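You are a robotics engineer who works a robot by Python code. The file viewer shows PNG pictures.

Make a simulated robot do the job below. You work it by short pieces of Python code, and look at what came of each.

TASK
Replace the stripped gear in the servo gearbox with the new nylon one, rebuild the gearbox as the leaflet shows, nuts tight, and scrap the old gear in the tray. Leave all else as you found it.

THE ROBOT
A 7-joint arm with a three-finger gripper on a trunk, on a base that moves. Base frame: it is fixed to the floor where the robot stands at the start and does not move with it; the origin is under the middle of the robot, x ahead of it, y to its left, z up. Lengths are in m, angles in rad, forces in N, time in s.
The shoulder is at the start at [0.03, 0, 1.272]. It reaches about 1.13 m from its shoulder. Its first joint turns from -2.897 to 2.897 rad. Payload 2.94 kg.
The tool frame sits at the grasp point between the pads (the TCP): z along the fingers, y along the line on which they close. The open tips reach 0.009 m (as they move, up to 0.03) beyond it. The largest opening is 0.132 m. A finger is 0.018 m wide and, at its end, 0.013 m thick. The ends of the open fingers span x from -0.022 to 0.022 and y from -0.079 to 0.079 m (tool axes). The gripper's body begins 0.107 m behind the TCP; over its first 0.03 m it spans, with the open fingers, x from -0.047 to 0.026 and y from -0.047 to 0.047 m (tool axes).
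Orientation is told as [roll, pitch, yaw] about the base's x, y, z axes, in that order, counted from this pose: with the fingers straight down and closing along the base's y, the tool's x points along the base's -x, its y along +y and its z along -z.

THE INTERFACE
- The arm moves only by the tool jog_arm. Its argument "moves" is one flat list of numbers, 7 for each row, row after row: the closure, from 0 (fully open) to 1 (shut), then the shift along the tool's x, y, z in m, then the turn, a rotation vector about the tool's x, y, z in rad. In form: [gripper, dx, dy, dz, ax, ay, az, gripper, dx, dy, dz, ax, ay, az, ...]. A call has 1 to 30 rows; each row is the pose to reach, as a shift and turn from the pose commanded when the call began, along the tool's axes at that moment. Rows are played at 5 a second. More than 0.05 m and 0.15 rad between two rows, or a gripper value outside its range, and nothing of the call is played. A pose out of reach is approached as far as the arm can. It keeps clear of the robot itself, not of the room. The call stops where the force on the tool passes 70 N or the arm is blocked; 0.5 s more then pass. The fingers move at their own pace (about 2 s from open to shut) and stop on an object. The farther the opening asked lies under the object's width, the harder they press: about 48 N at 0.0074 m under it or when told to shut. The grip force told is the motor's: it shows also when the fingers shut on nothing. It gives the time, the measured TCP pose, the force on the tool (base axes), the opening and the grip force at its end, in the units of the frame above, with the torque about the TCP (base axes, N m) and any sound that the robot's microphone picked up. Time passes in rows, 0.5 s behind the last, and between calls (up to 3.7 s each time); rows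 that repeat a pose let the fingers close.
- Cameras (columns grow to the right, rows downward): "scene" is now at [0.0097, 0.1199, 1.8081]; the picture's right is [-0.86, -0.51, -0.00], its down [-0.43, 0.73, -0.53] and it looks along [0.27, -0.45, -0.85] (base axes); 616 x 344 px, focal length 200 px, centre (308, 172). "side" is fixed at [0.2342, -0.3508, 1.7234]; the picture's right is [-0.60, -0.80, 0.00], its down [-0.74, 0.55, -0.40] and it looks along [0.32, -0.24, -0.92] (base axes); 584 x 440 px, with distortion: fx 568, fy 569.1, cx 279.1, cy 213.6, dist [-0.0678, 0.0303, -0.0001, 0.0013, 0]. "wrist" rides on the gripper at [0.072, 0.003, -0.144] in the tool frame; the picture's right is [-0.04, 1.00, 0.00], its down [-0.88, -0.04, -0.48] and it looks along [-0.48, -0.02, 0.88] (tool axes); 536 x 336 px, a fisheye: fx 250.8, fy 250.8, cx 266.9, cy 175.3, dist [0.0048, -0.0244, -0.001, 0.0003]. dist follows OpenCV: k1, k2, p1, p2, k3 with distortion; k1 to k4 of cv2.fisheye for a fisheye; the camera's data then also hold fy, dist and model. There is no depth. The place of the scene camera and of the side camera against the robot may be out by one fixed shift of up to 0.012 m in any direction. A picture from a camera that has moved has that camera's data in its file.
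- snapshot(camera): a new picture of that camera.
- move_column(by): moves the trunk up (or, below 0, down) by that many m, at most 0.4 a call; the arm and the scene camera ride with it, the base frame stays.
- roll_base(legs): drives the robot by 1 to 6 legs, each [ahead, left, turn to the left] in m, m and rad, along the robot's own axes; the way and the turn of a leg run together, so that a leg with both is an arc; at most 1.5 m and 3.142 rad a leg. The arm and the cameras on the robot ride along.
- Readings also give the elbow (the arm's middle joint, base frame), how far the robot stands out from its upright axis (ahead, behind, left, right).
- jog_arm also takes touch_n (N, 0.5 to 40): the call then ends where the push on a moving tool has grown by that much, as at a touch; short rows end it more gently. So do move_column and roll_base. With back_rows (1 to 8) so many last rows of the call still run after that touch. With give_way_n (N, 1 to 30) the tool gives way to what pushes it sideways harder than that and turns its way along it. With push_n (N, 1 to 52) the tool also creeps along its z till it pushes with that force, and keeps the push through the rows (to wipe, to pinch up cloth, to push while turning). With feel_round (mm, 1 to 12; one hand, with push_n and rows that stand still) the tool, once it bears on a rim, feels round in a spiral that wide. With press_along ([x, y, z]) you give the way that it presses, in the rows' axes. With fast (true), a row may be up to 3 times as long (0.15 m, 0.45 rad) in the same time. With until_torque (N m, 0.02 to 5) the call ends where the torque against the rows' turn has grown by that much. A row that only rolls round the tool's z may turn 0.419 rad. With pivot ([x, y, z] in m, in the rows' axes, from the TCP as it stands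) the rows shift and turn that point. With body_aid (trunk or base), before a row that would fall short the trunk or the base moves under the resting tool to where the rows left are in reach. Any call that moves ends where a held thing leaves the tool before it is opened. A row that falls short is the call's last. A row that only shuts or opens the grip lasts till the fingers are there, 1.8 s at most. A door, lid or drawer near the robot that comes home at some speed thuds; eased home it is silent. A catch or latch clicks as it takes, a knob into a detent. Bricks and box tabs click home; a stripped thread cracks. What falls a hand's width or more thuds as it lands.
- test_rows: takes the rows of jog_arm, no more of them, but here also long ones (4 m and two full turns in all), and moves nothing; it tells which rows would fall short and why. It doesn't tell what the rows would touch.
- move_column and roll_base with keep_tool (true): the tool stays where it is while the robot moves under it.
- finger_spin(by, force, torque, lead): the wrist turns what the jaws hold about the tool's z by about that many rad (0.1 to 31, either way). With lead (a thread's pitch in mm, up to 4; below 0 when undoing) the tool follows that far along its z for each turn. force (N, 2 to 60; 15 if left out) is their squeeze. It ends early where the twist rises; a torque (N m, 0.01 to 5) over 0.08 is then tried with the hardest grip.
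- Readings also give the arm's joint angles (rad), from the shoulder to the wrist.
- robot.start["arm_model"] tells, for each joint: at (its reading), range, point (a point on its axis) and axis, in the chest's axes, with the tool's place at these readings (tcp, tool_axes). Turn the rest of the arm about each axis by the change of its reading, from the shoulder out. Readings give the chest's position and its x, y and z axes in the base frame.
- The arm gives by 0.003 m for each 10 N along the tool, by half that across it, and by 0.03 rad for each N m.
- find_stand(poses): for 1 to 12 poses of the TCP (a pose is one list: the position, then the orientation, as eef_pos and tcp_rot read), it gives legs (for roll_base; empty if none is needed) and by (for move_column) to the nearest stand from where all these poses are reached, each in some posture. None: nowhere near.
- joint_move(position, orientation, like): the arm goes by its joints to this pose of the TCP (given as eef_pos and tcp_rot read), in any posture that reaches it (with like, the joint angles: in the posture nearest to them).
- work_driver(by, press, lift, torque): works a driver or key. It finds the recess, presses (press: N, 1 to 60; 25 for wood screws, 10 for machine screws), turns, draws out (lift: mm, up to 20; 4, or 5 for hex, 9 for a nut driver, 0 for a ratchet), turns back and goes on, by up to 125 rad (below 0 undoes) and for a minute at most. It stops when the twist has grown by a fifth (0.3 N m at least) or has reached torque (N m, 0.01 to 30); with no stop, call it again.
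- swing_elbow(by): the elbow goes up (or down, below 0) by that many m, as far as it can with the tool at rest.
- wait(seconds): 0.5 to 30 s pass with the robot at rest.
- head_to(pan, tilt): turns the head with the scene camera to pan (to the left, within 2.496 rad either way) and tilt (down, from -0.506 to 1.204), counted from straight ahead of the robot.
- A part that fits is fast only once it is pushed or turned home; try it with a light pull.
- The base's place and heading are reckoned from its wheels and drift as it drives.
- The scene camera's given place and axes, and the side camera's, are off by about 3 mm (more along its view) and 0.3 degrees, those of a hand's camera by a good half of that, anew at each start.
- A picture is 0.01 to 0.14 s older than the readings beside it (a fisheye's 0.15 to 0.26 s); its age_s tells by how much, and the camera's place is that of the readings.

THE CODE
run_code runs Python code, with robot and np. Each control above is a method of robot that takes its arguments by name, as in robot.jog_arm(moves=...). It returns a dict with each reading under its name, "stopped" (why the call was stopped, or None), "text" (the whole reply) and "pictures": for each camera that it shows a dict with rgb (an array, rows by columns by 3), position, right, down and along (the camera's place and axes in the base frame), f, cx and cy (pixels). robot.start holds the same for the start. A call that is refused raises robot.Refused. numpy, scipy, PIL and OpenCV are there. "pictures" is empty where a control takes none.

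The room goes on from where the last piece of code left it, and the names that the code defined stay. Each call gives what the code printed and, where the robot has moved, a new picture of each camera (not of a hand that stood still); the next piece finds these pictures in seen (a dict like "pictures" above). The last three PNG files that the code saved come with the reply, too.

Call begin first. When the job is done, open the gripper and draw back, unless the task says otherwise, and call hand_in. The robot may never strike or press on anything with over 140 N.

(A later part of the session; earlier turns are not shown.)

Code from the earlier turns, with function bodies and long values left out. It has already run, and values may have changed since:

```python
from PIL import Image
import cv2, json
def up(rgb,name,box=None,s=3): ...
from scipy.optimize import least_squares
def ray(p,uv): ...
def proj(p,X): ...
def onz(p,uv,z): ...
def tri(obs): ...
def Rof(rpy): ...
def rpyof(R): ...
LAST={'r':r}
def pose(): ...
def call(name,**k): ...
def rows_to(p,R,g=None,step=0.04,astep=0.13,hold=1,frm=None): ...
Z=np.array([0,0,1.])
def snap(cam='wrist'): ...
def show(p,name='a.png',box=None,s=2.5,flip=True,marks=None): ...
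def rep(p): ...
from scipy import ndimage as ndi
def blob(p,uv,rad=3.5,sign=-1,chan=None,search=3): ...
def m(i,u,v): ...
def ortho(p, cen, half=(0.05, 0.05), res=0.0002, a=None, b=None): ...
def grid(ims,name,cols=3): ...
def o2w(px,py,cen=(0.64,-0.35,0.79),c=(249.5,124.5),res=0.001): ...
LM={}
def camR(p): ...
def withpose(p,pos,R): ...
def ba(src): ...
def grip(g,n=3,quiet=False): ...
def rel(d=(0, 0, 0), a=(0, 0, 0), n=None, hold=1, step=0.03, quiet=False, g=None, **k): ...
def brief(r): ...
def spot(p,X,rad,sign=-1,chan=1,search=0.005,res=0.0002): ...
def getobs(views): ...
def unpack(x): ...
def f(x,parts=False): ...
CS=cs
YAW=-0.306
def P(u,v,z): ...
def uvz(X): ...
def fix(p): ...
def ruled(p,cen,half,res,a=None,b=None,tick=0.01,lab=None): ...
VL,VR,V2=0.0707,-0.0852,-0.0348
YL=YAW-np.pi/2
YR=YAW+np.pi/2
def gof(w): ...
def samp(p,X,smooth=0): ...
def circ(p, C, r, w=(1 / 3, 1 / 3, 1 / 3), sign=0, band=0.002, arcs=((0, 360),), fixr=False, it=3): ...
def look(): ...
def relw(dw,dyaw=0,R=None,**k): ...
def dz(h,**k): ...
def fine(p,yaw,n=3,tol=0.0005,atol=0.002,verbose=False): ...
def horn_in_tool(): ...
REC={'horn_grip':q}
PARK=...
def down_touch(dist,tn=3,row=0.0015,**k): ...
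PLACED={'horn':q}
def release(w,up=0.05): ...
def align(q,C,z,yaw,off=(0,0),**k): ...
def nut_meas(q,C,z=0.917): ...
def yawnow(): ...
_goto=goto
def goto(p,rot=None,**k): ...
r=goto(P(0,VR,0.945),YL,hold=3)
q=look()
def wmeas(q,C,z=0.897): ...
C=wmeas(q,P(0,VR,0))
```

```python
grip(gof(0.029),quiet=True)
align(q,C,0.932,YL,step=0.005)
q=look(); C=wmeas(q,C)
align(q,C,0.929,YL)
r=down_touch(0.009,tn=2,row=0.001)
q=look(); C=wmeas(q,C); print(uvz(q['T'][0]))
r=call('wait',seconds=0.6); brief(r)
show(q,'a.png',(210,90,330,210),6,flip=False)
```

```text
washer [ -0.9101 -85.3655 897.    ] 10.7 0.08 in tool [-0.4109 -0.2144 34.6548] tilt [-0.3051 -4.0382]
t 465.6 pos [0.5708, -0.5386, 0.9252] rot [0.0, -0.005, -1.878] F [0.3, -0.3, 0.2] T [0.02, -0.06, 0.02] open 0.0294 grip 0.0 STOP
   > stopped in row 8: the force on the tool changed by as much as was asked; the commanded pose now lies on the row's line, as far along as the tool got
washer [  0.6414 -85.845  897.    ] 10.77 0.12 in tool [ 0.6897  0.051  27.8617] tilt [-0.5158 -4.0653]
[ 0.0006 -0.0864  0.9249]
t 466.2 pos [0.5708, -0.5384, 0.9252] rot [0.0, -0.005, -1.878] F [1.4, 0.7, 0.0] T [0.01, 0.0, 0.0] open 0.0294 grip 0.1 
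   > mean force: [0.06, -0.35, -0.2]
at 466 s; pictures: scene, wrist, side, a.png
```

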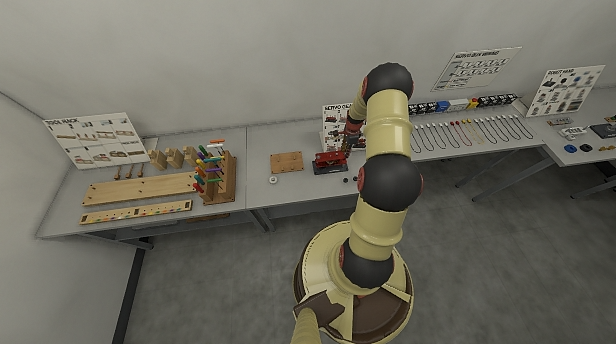

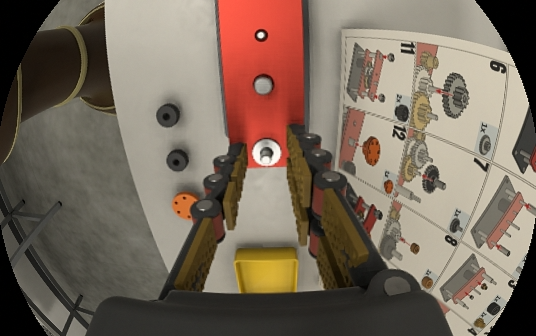

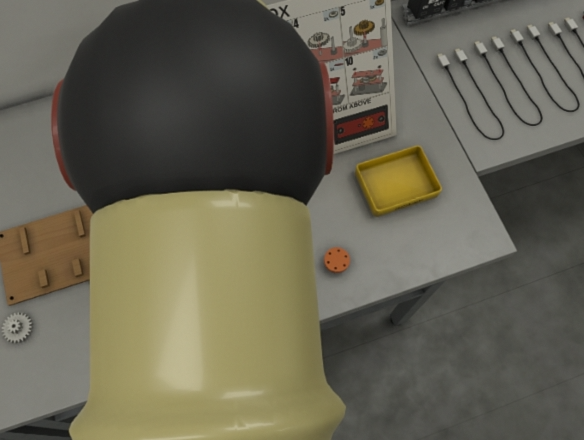

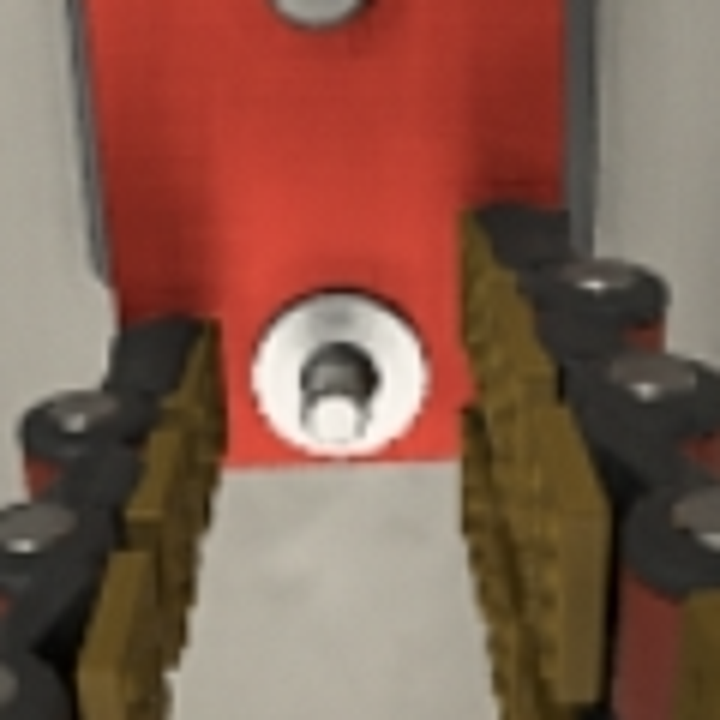

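```python
r=grip(gof(0.016))
q=look(); C=wmeas(q,C); REC['wR_grip']=q
r=dz(0.005,n=3,hold=2)
q2=look(); wmeas(q2,C,0.902)
grid([cv2.resize(x['rgb'][100:200,215:315],None,fx=6,fy=6,interpolation=cv2.INTER_CUBIC) for x in (q,q2)],'a.png')
```

```text
t 467.6 pos [0.5683, -0.5371, 0.9245] rot [0.005, -0.004, -1.875] F [-1.3, 0.2, 0.4] T [0.01, 0.02, 0.01] open 0.0213 grip 22.1 
   > mean force: [0.29, 0.33, 0.04]
washer [  0.0749 -86.5326 897.    ] 10.79 0.09 in tool [-0.3001  0.5199 28.1796] tilt [ 4.4222 -3.4505]
t 468.7 pos [0.5691, -0.5385, 0.9283] rot [0.005, -0.004, -1.875] F [-1.5, 0.8, -0.8] T [0.02, 0.04, -0.03] open 0.0213 grip 22.5 
   > mean force: [-1.5, 1.23, -0.5]
washer [ -0.0086 -86.1379 902.    ] 10.68 0.09 in tool [ 0.4759  0.5565 26.602 ] tilt [ 4.661  -3.7055]
at 469 s; pictures: scene, wrist, side, a.png
```

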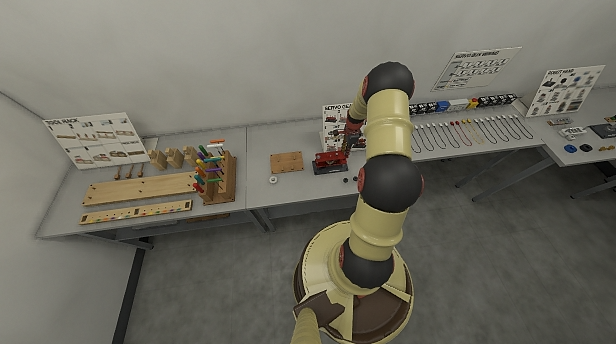

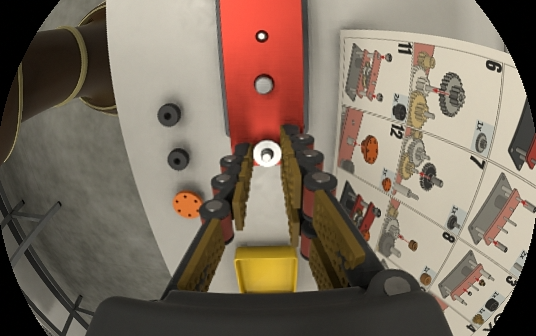

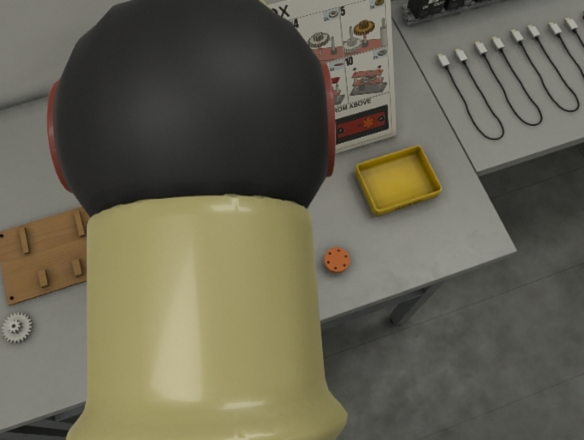

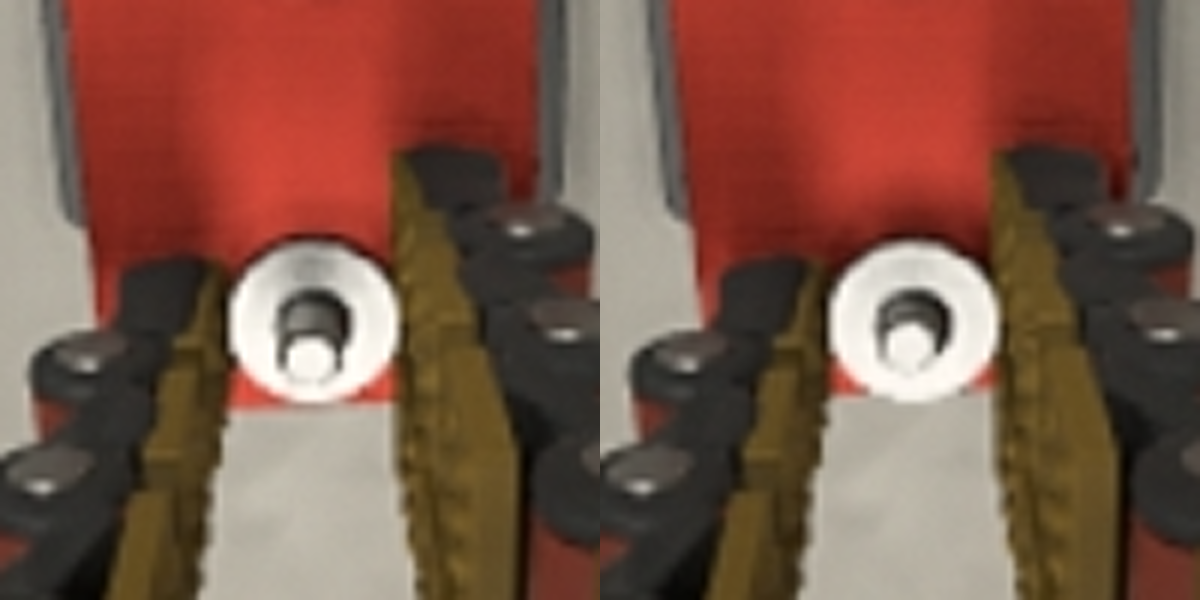

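```python
r=dz(0.015,n=8); r=dz(0.02,n=2,hold=3,quiet=True)
q=look(); REC['wR_up']=q
print({n:uvz(LM[n]) for n in ['wfl','wfr','wbl','wbr']})
Image.fromarray(np.concatenate([ruled(CS[i],P(0.064,0.254,0.796),(0.07,0.07),0.00027) for i in (8,9,10)],1)).save('a.png')
```

```text
t 470.8 pos [0.5698, -0.5382, 0.9439] rot [0.003, -0.002, -1.875] F [0.0, -0.1, 0.0] T [0.01, 0.01, -0.01] open 0.0213 grip 22.2 
{'wfl': array([0.0048, 0.3434, 0.7862]), 'wfr': array([0.0049, 0.163 , 0.7861]), 'wbl': array([0.1252, 0.3437, 0.786 ]), 'wbr': array([0.1253, 0.1631, 0.786 ])}
at 472 s; pictures: scene, wrist, side, a.png
```

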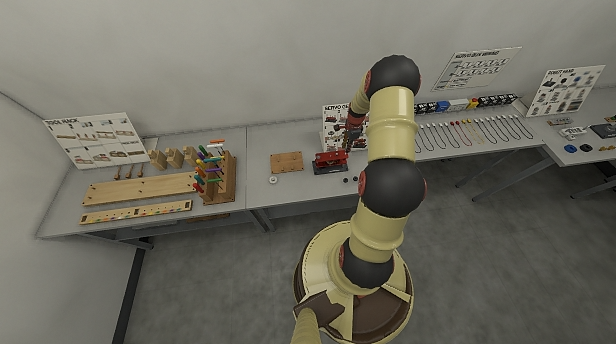

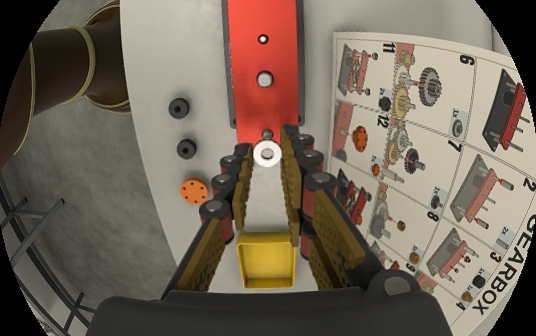

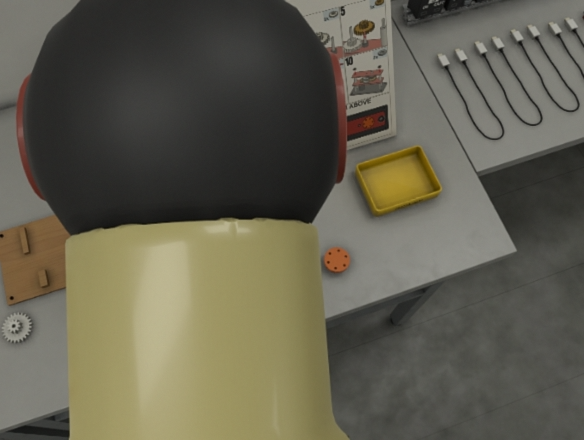

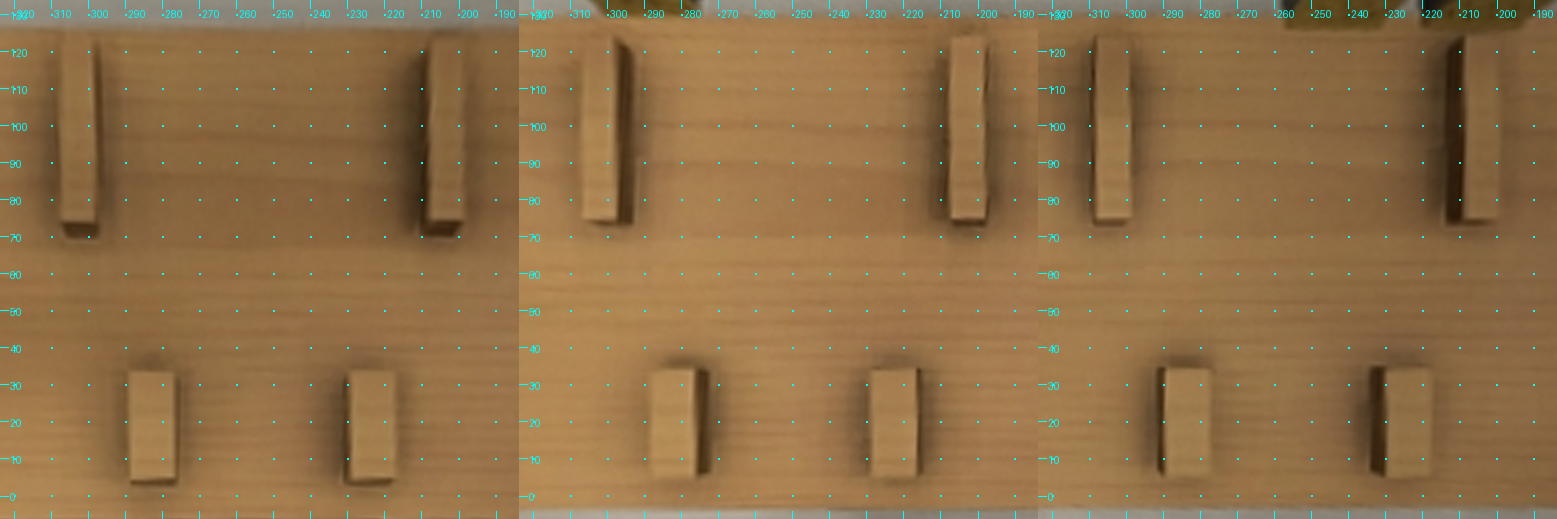

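```python
BLK={'wR':P(0.020,0.2232,0),'wL':P(0.020,0.2832,0)}
def put_washer(n):
    goto(pose()[0]*[1,1,0]+0.97*Z,quiet=True)
    goto(BLK[n]+0.97*Z,YAW,quiet=True,step=0.03)
    goto(BLK[n]+0.845*Z,YAW,quiet=True,step=0.03,hold=3)
    q=look(); align(q,BLK[n],0.832,YAW,step=0.005)
    q=look(); print(uvz(q['T'][0]))
    r=down_touch(0.012,tn=2,row=0.001)
    q=look(); print(uvz(q['T'][0])); PLACED[n]=q
    show(q,'a.png',(210,90,330,210),6,flip=False)
put_washer('wR')
```

```text
[0.0214 0.223  0.8327]
t 481.5 pos [0.6834, -0.2496, 0.825] rot [0.005, -0.004, -0.309] F [0.2, 0.4, -0.3] T [0.02, 0.02, 0.01] open 0.0213 grip 21.6 STOP
   > stopped in row 10: the force on the tool changed by as much as was asked; the commanded pose now lies on the row's line, as far along as the tool got
[0.0217 0.2225 0.8256]
at 482 s; pictures: scene, wrist, side, a.png
```

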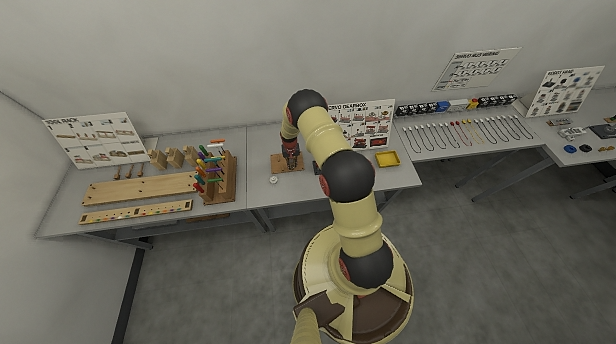

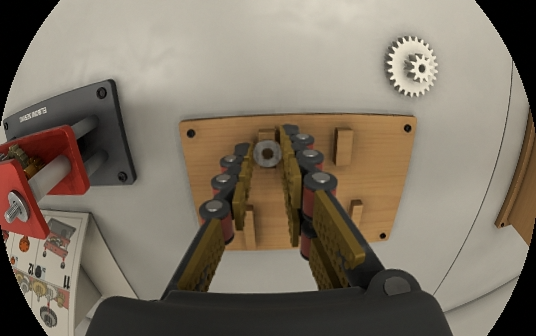

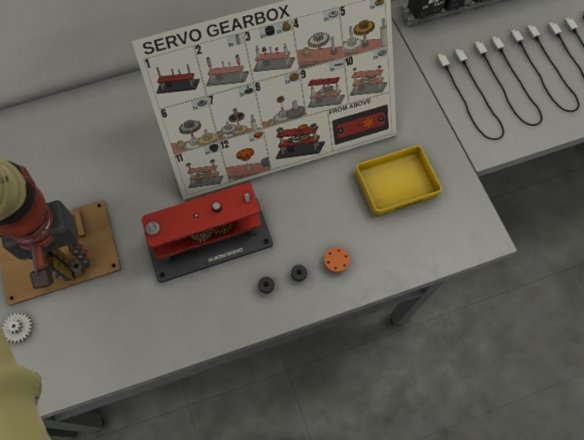

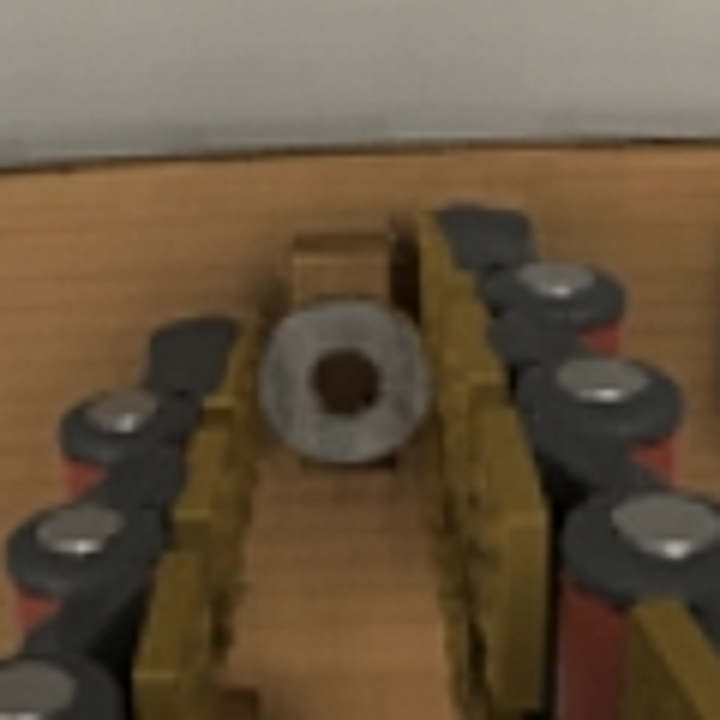

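```python
qa,qb=release(0.032); REC['wR_rel']=(qa,qb)
goto(BLK['wR']+0.97*Z,YAW,quiet=True)
goto(P(0,VL,0.97),YL,quiet=True,g=gof(0.029))
goto(P(0,VL,0.945),YL,hold=3,quiet=True)
q=look(); C=wmeas(q,P(0,VL,0),0.8977)
align(q,C,0.935,YL,step=0.005)
q=look(); C=wmeas(q,C,0.8977)
align(q,C,0.929,YL)
r=down_touch(0.009,tn=2,row=0.001)
q=look(); C=wmeas(q,C,0.8977); print(uvz(q['T'][0]))
grid([cv2.resize(x['rgb'][100:200,215:315],None,fx=5,fy=5,interpolation=cv2.INTER_CUBIC) for x in (qa,qb,q)],'a.png')
```

```text
washer [  0.0164  70.3823 897.7   ] 10.65 0.12 in tool [-0.9365 -0.3834 48.2553] tilt [3.4083 0.304 ]
washer [ -0.216   71.2603 897.7   ] 10.65 0.07 in tool [ 1.7018 -0.5854 35.894 ] tilt [3.338  0.2115]
t 494.9 pos [0.6185, -0.3871, 0.9247] rot [0.003, 0.0, -1.876] F [0.7, -0.2, 0.5] T [0.03, -0.04, -0.01] open 0.0287 grip 0.1 STOP
   > stopped in row 8: the force on the tool changed by as much as was asked; the commanded pose now lies on the row's line, as far along as the tool got
washer [  0.0027  70.1705 897.7   ] 10.69 0.09 in tool [-1.2798 -1.4145 27.1493] tilt [3.0532 0.0192]
[0.0013 0.0715 0.9249]
at 495 s; pictures: scene, wrist, side, a.png
```

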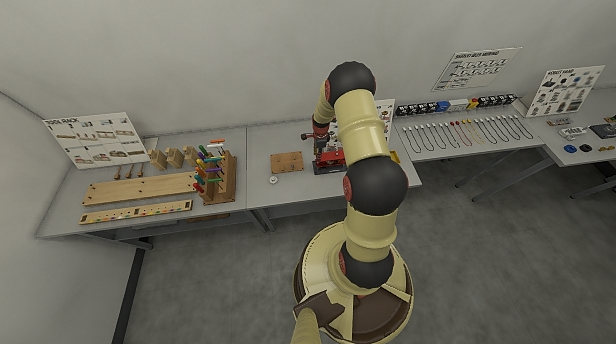

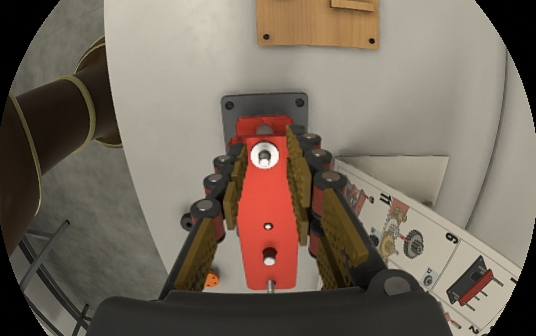

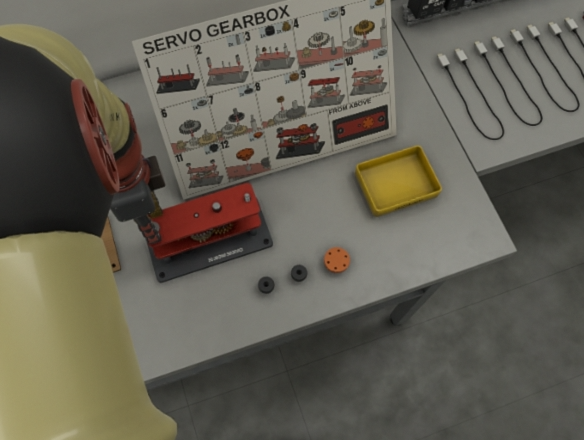

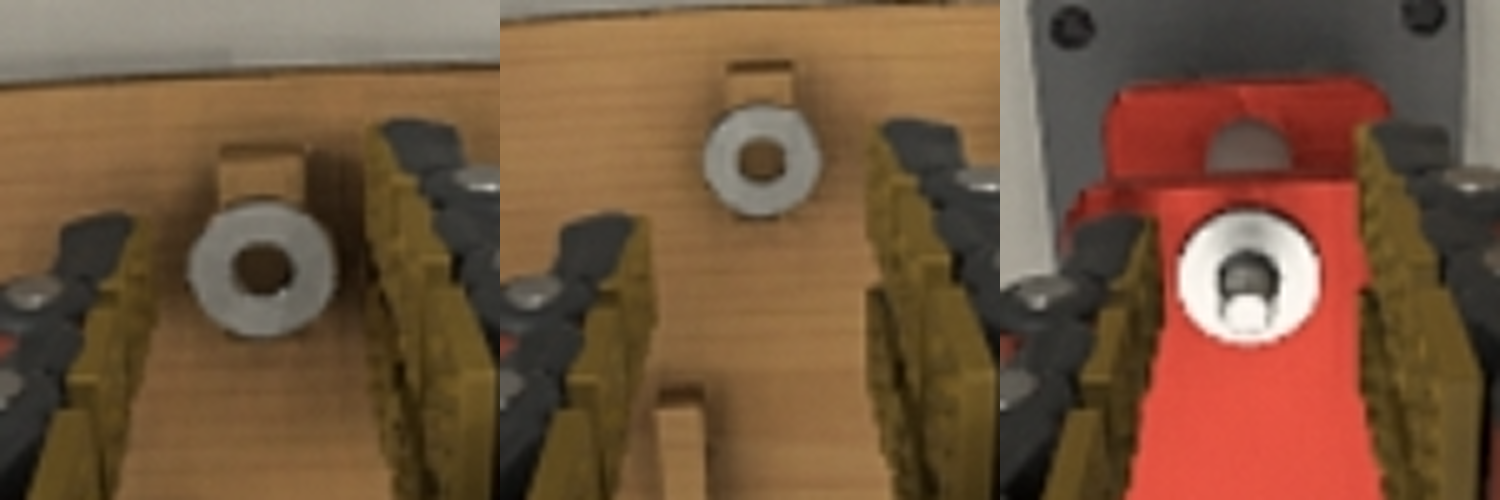

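```python
rel((-0.001,-0.0014,0),hold=2)
q=look(); C=wmeas(q,C,0.8977)
r=grip(gof(0.016))
q=look(); C=wmeas(q,C,0.8977); REC['wL_grip']=q
r=dz(0.005,n=3,hold=2)
r=dz(0.015,n=8,hold=2)
q2=look(); wmeas(q2,C,q2['T'][0][2]-0.0272)
grid([cv2.resize(x['rgb'][100:200,215:315],None,fx=6,fy=6,interpolation=cv2.INTER_CUBIC) for x in (q,q2)],'a.png')
```

```text
t 495.6 pos [0.6167, -0.3888, 0.9245] rot [0.003, 0.0, -1.876] F [0.8, 0.1, -0.3] T [0.01, -0.02, 0.0] open 0.0292 grip 0.0 
   > mean force: [-0.09, 0.26, 0.08]
washer [  1.1456  69.8908 897.7   ] 10.65 0.12 in tool [ 0.2243  1.1478 26.3753] tilt [ 3.292  -0.5623]
t 497.0 pos [0.6166, -0.3887, 0.9247] rot [0.003, 0.0, -1.876] F [0.9, -0.2, 1.3] T [0.0, -0.03, -0.02] open 0.0213 grip 22.7 
   > mean force: [0.14, -0.02, 0.48]
washer [  0.3796  70.4173 897.7   ] 10.69 0.09 in tool [ 0.7199  0.5366 26.5663] tilt [ 2.8714 -0.3819]
t 498.2 pos [0.6152, -0.3881, 0.9302] rot [0.001, 0.0, -1.876] F [1.1, -0.7, -0.5] T [-0.01, -0.03, 0.02] open 0.0213 grip 22.3 
   > mean force: [0.46, -0.2, -0.08]
t 500.2 pos [0.6159, -0.3874, 0.9455] rot [0.001, 0.0, -1.876] F [0.7, 0.4, -0.7] T [0.01, 0.0, -0.02] open 0.0213 grip 22.8 
   > mean force: [0.88, -0.23, 0.2]
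washer [ -0.7103  71.0428 917.6897] 10.71 0.1 in tool [ 0.4198  0.5369 27.2   ] tilt [0.0334 0.0009]
at 500 s; pictures: scene, wrist, side, a.png
```

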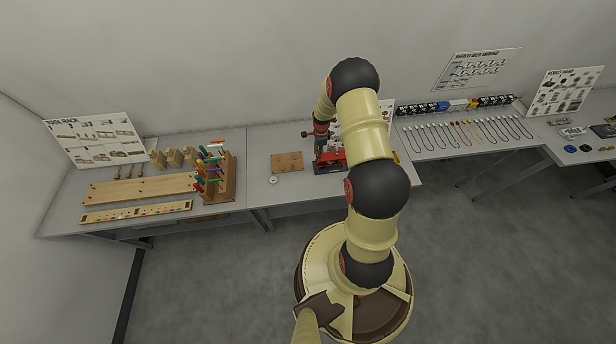

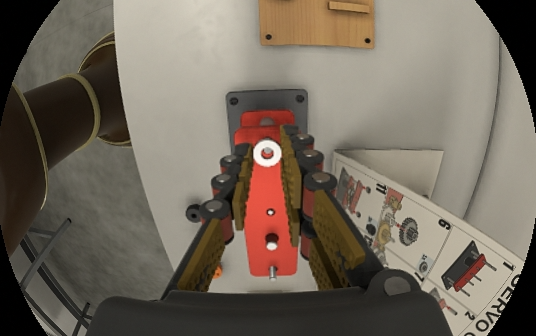

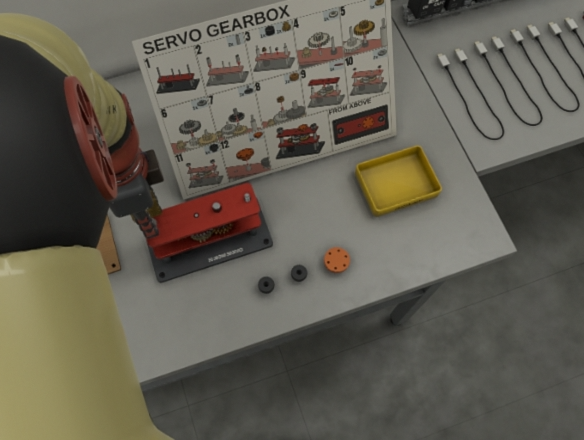

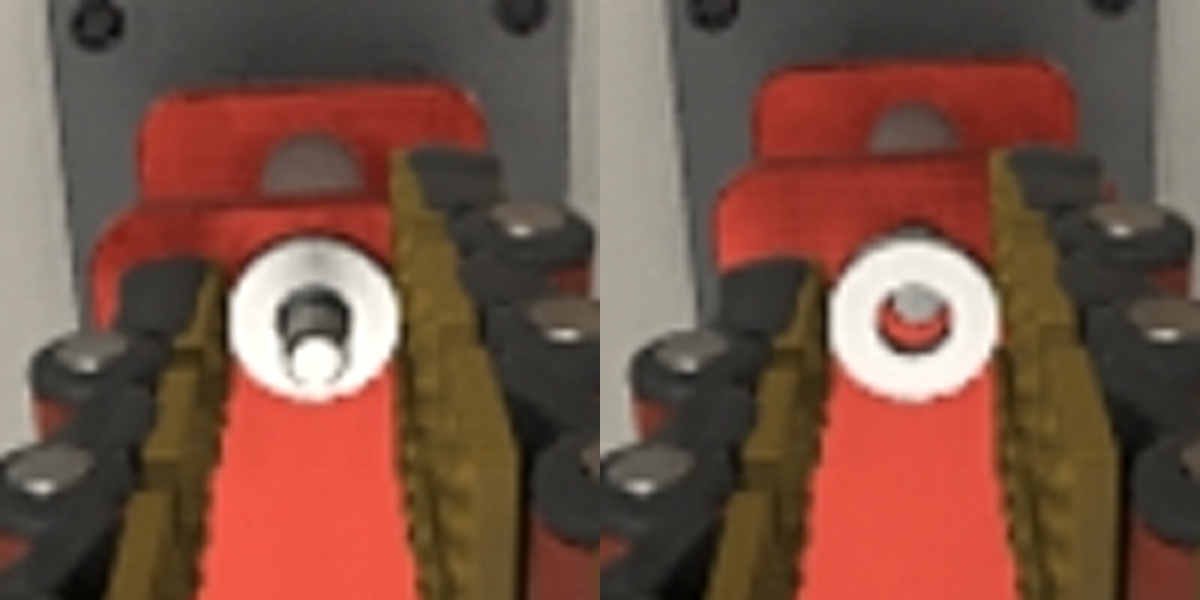

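```python
put_washer('wL')
if LAST['r']['stopped'] and abs(PLACED['wL']['T'][0][2]-0.825)<0.002:
    qa,qb=release(0.032); REC['wL_rel']=(qa,qb); show(qb,'a.png',(170,70,330,190),4,flip=False)
    goto(BLK['wL']+0.97*Z,YAW,quiet=True)
    VP=-0.0073
    goto(P(0,VP,0.97),YL,quiet=True,g=gof(0.072))
    goto(P(0,VP,0.94),YL,hold=3,quiet=True)
    q=look(); print(uvz(q['T'][0]),rpyof(q['T'][1]))
    Image.fromarray(ruled(q,P(0,-0.008,0.8947),(0.11,0.04),0.00015)).save('b.png')
```

```text
[0.0213 0.2819 0.8321]
t 510.2 pos [0.699, -0.1934, 0.8262] rot [0.004, 0.003, -0.313] F [-0.1, 0.3, 0.4] T [0.02, -0.01, -0.01] open 0.0213 grip 22.8 STOP
   > stopped in row 8: the force on the tool changed by as much as was asked; the commanded pose now lies on the row's line, as far along as the tool got
[0.0208 0.2816 0.826 ]
[ 0.0009 -0.0068  0.9391] [ 0.0001  0.0028 -1.8756]
at 520 s; pictures: scene, wrist, side, a.png, b.png
```

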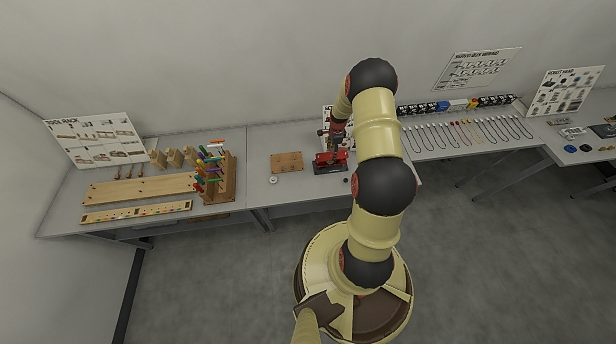

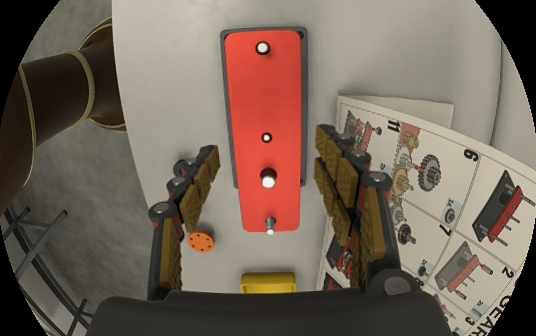

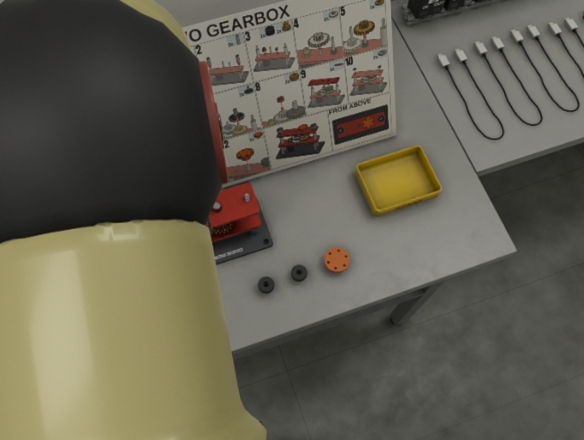

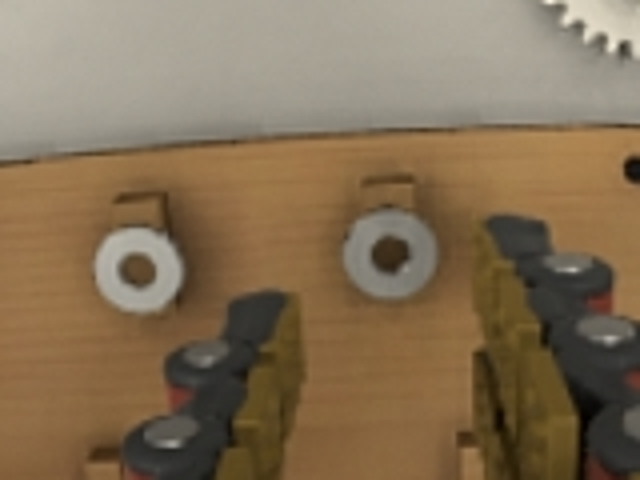

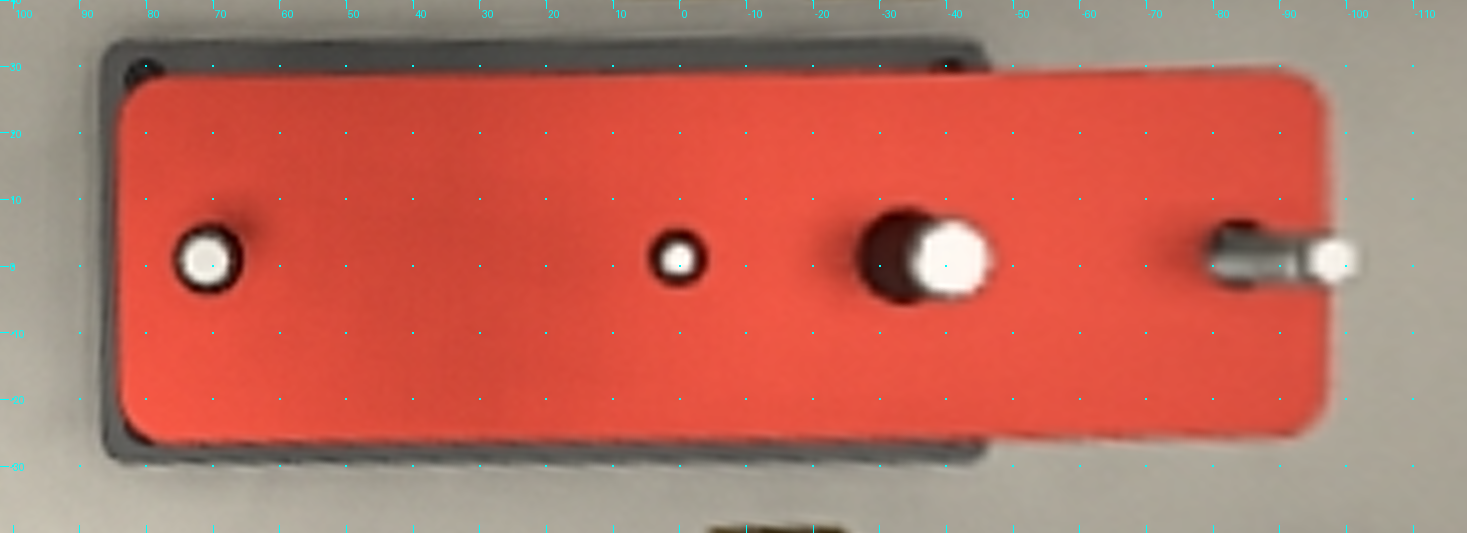

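```python
def plate_meas(q,C,z,yaw=YAW,vs=np.arange(-0.07,0.071,0.005),hw=0.0273,verbose=True):
    u=np.array([np.cos(yaw),np.sin(yaw),0]); v=np.array([-np.sin(yaw),np.cos(yaw),0]); C=np.array([C[0],C[1],z])
    out=[]
    for sg in (1,-1):
        ds=hw+np.arange(-0.004,0.004,0.0001)
        X=C+vs[:,None,None]*v+sg*ds[None,:,None]*u; I=samp(q,X); red=I[...,0]-0.5*(I[...,1]+I[...,2])
        gr=-ndi.gaussian_filter1d(red,3,axis=1,order=1,mode='nearest'); j=gr.argmax(1); ok=gr.max(1)>0.5*np.median(gr.max(1))
        s=least_squares(lambda x:(x[0]+x[1]*vs[ok]-sg*ds[j][ok])/0.0002,[sg*hw,0],loss='cauchy',x_scale=0.001); out.append(s.x)
    m=(out[0]+out[1])/2; C2=C+m[0]*u; yw=yaw-m[1]
    t,Rt=q['T']
    if verbose: print('plate u',uvz(C2)*1000,'yaw',yw,'width',(out[0][0]-out[1][0])*1000,'taper',out[0][1]-out[1][1],'in tool',Rt.T@(C2-t)*1000,'rel yaw',yw-np.pi/2-rpyof(Rt)[2],'tilt',rpyof(Rt)[:2]*1000)
    return C2,yw
C,yw=plate_meas(q,P(0,VP,0),0.894)
align(q,C,0.9135,yw-np.pi/2,off=(0,0.0004),step=0.005,touch_n=5)
q=look(); C,yw=plate_meas(q,P(0,VP,0),0.894); print(uvz(q['T'][0]))
```

```text
plate u [  1.4487  -7.3    894.    ] yaw -0.3002838103237876 width 55.34273972197988 taper 0.0006054944078491111 in tool [-0.62    0.5926 45.0605] rel yaw 0.0044917784167739505 tilt [0.0561 2.8207]
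plate u [ -0.9656  -7.3    894.    ] yaw -0.3003582779925406 width 55.553189416713366 taper 0.00047415054601124447 in tool [ 1.8847 -1.454  19.7668] rel yaw 0.003994629812172246 tilt [0.2849 2.815 ]
[ 0.0005 -0.0092  0.9138]
at 522 s; pictures: scene, wrist, side
```

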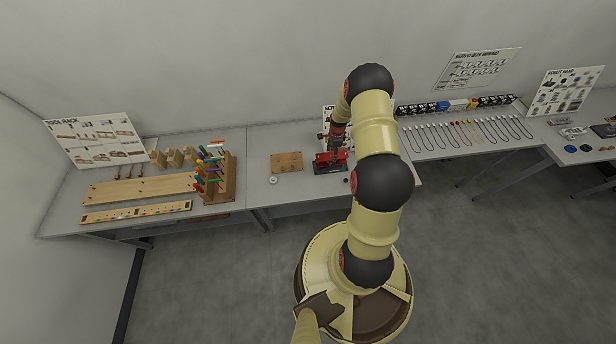

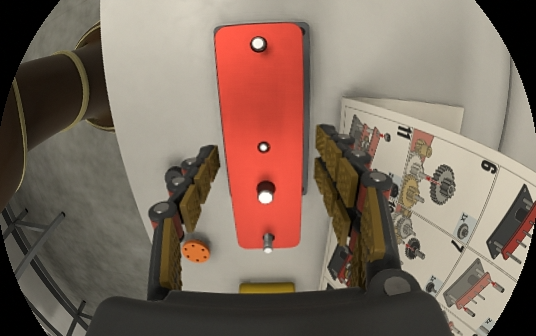

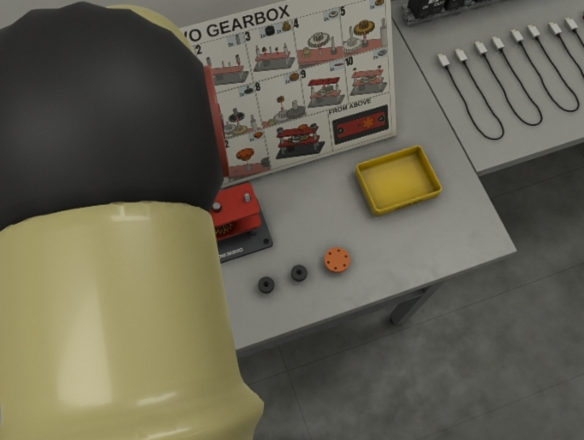

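```python
rel((0.001,-0.0015,0),(0,0,-0.002),hold=2,quiet=True)
q=look(); C,yw=plate_meas(q,P(0,VP,0),0.894)
r=grip(gof(0.060),quiet=True); r=grip(gof(0.051)); r=grip(gof(0.046))
q=look(); C,yw=plate_meas(q,P(0,VP,0),0.894); REC['plate_grip']=q; print(uvz(q['T'][0]))
```

```text
plate u [  0.0375  -7.3    894.    ] yaw -0.30203354270693317 width 55.334851420364586 taper 0.0011742395001871062 in tool [-0.162   0.7473 19.3465] rel yaw 0.0031399164450045536 tilt [0.0117 2.2021]
t 525.1 pos [0.5927, -0.4625, 0.9148] rot [0.006, 0.004, -1.868] F [-0.2, 1.6, 2.5] T [-0.13, 0.06, -0.02] open 0.0555 grip 22.4 
   > mean force: [-0.21, 0.17, 0.88]
t 526.3 pos [0.5928, -0.4626, 0.9148] rot [0.004, 0.004, -1.87] F [0.0, 1.5, 2.8] T [-0.03, 0.03, -0.03] open 0.0555 grip 46.5 
   > mean force: [-0.21, 1.57, 2.57]
plate u [ -0.0899  -7.3    894.    ] yaw -0.30004427857681126 width 55.37618243582934 taper 0.0014855933346416385 in tool [ 0.051   0.2324 20.0253] rel yaw -0.0018941385689306145 tilt [2.8561 2.6361]
[-0.0004 -0.0074  0.914 ]
at 526 s; pictures: scene, wrist, side
```

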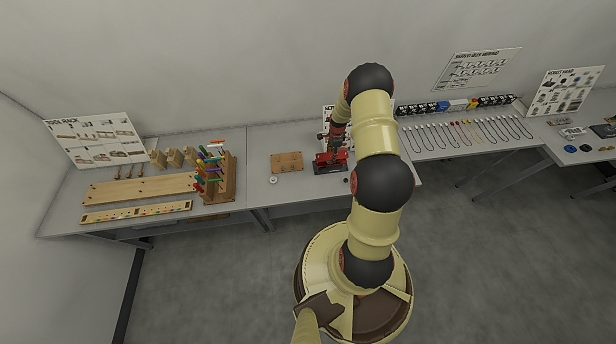

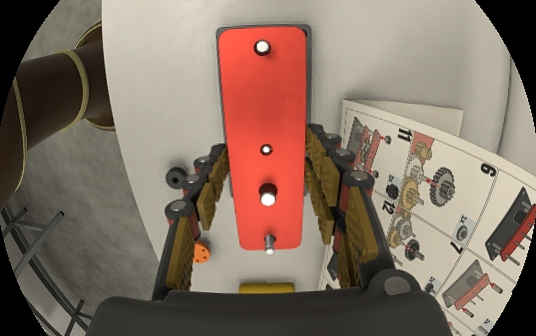

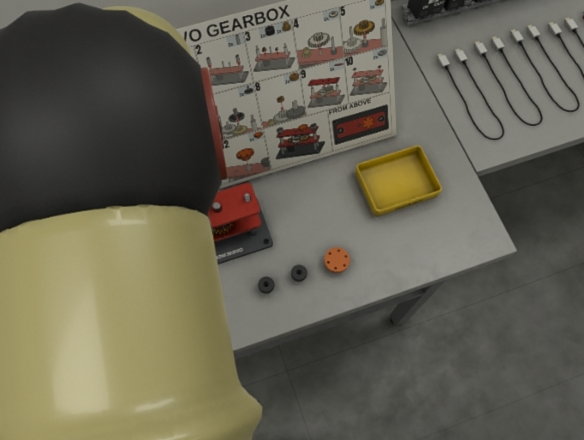

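```python
seq=[]
for i in range(7):
    r=dz(0.004,n=3,hold=2); q=look(); seq.append(q)
    if r['stopped'] or r['force'][2]<-10: break
REC['plate_seq']=seq
grid([cv2.resize(x['rgb'][15:265,215:320],None,fx=2.2,fy=2.2,interpolation=cv2.INTER_CUBIC) for x in seq],'a.png',7)
```

```text
t 527.4 pos [0.5937, -0.4628, 0.918] rot [0.004, 0.004, -1.87] F [1.2, 1.8, -1.8] T [0.06, -0.01, -0.08] open 0.0555 grip 46.7 
   > mean force: [1.49, 1.31, -1.96]
t 528.5 pos [0.5935, -0.4632, 0.9213] rot [0.005, 0.004, -1.872] F [2.2, 0.9, -2.7] T [-0.04, -0.02, -0.15] open 0.0555 grip 46.6 
   > mean force: [1.51, 1.82, -1.99]
t 529.6 pos [0.5919, -0.4641, 0.925] rot [0.005, 0.004, -1.874] F [2.5, 1.6, -2.2] T [-0.04, -0.05, -0.16] open 0.0555 grip 46.4 
   > mean force: [2.29, 1.38, -2.2]
t 530.7 pos [0.5935, -0.4624, 0.9292] rot [0.005, 0.002, -1.872] F [2.5, 1.1, -1.7] T [-0.04, -0.05, -0.12] open 0.0555 grip 46.6 
   > mean force: [1.64, 1.71, -2.41]
t 531.8 pos [0.5934, -0.4627, 0.9329] rot [0.001, 0.003, -1.869] F [0.8, 1.7, -2.5] T [0.02, -0.02, -0.03] open 0.0555 grip 46.2 
   > mean force: [1.44, 2.14, -1.94]
t 532.9 pos [0.5927, -0.4631, 0.9372] rot [0.002, 0.003, -1.868] F [0.0, 0.2, -2.0] T [0.02, -0.01, -0.02] open 0.0555 grip 46.5 
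   > mean force: [-0.14, -0.45, -1.71]
t 534.0 pos [0.5931, -0.4646, 0.9401] rot [0.002, 0.003, -1.868] F [-0.1, -0.1, -1.4] T [-0.01, -0.02, 0.0] open 0.0555 grip 46.5 
   > mean force: [-0.28, 0.4, -1.74]
at 534 s; pictures: scene, wrist, side, a.png
```

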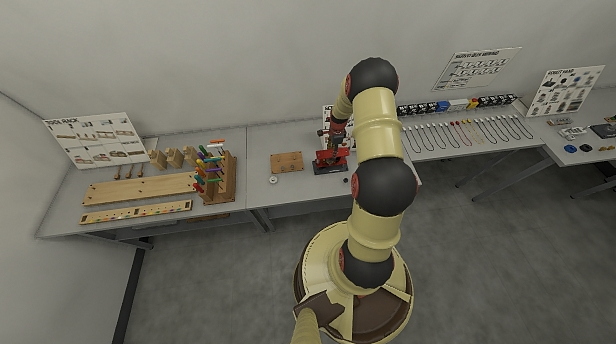

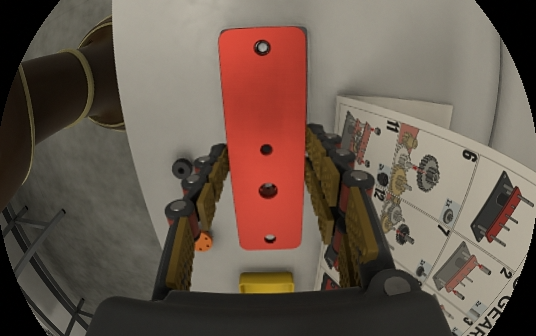

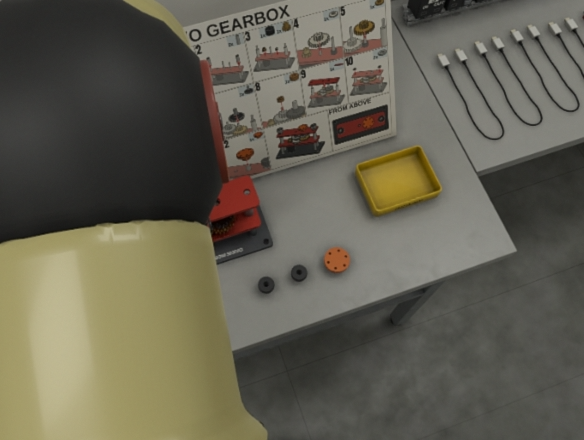

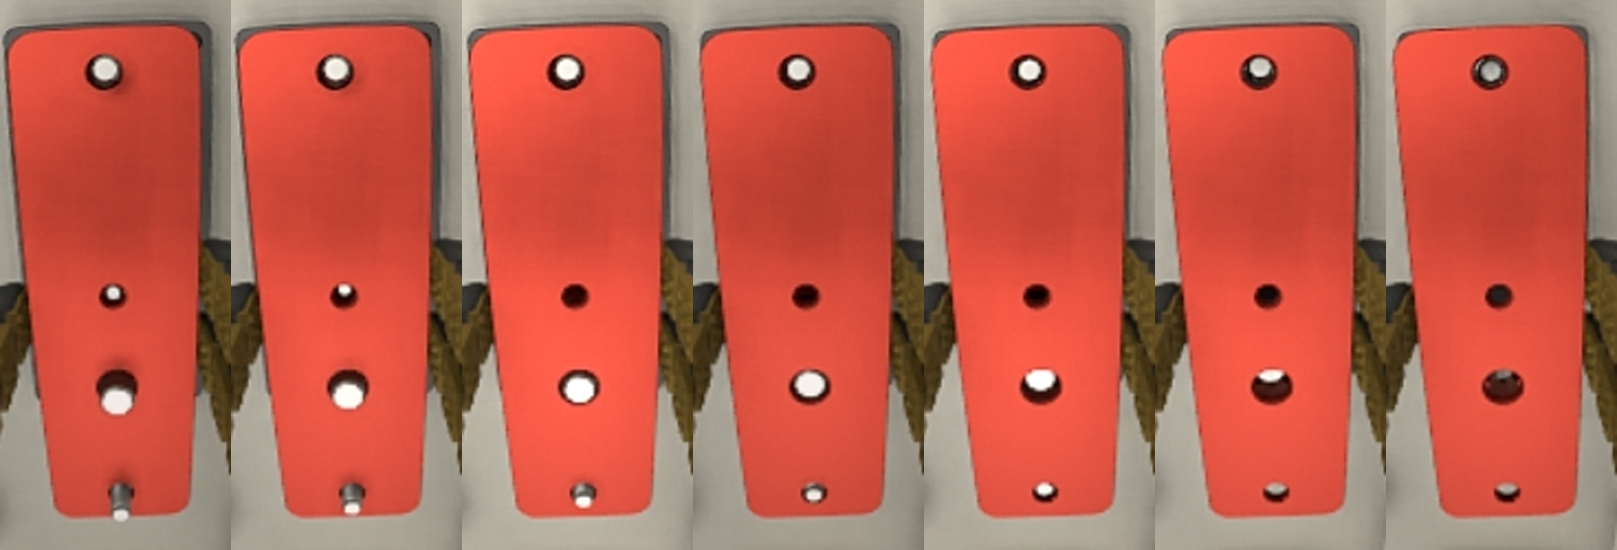

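```python
dz(0.03,n=2,quiet=True)
RAIL=P(0.100,0.2532,0)
goto(P(0.0,0.2,0.97),YL,quiet=True,step=0.03)
goto(RAIL+0.97*Z,YL,quiet=True,step=0.03)
goto(RAIL+0.84*Z,YL,step=0.03,hold=3,quiet=True)
q=look(); align(q,RAIL,0.829,YL,step=0.005)
r=down_touch(0.014,tn=3,row=0.001)
q=look(); print(uvz(q['T'][0])); PLACED['plate']=q
r=call('wait',seconds=0.6); brief(r)
```

```text
t 544.4 pos [0.7681, -0.2451, 0.8224] rot [0.003, 0.002, -1.877] F [0.1, -0.6, -0.4] T [0.05, -0.08, -0.01] open 0.0555 grip 46.6 STOP
   > stopped in row 11: the force on the tool changed by as much as was asked; the commanded pose now lies on the row's line, as far along as the tool got
[0.1008 0.2527 0.8222]
t 545.0 pos [0.768, -0.2451, 0.8224] rot [0.003, 0.003, -1.877] F [-0.1, -0.1, 0.5] T [-0.09, 0.0, -0.07] open 0.0555 grip 46.2 
   > mean force: [0.08, 0.15, -0.14]
at 545 s; pictures: scene, wrist, side
```

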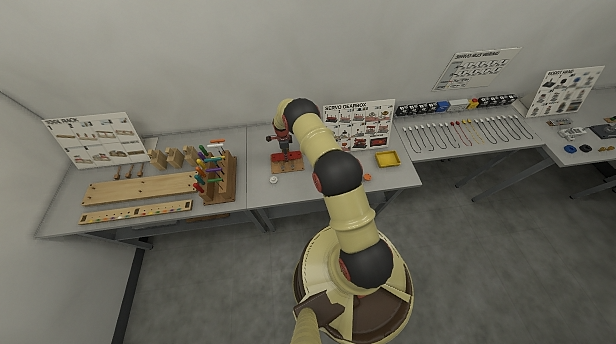

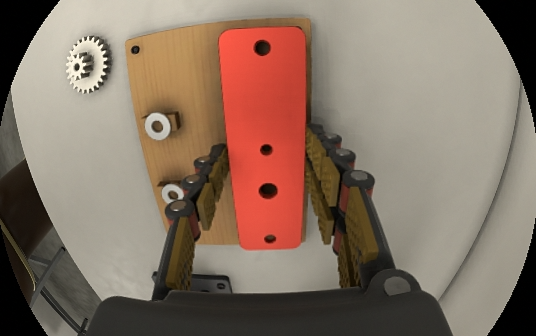

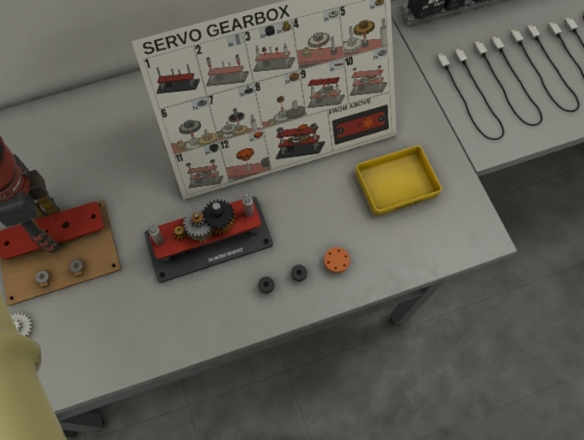

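```python
qa,qb=release(0.070); REC['plate_rel']=(qa,qb)
plate_meas(qb,RAIL,0.802)
goto(RAIL+0.97*Z,YL,quiet=True)
OPEN=[]
for pos,yw in [(P(0,-0.03,0.95),YL),(P(0,-0.015,0.95),YAW),(P(0,0.02,0.95),YR)]:
    goto(pos+0.02*Z,yw,g=gof(0.11),quiet=True); goto(pos,yw,hold=4,quiet=True); OPEN.append(look())
Image.fromarray(np.concatenate([ruled(x,P(0,-0.008,0.877),(0.10,0.033),0.00014) for x in OPEN],0)).save('a.png')
```

```text
plate u [100.0754 253.2    802.    ] yaw -0.30781855065307223 width 55.05775605032221 taper 9.458363380527115e-05 in tool [ 0.1309 -0.0725 67.1358] rel yaw -0.0012289332345063464 tilt [3.0984 1.9748]
at 562 s; pictures: scene, wrist, side, a.png
```

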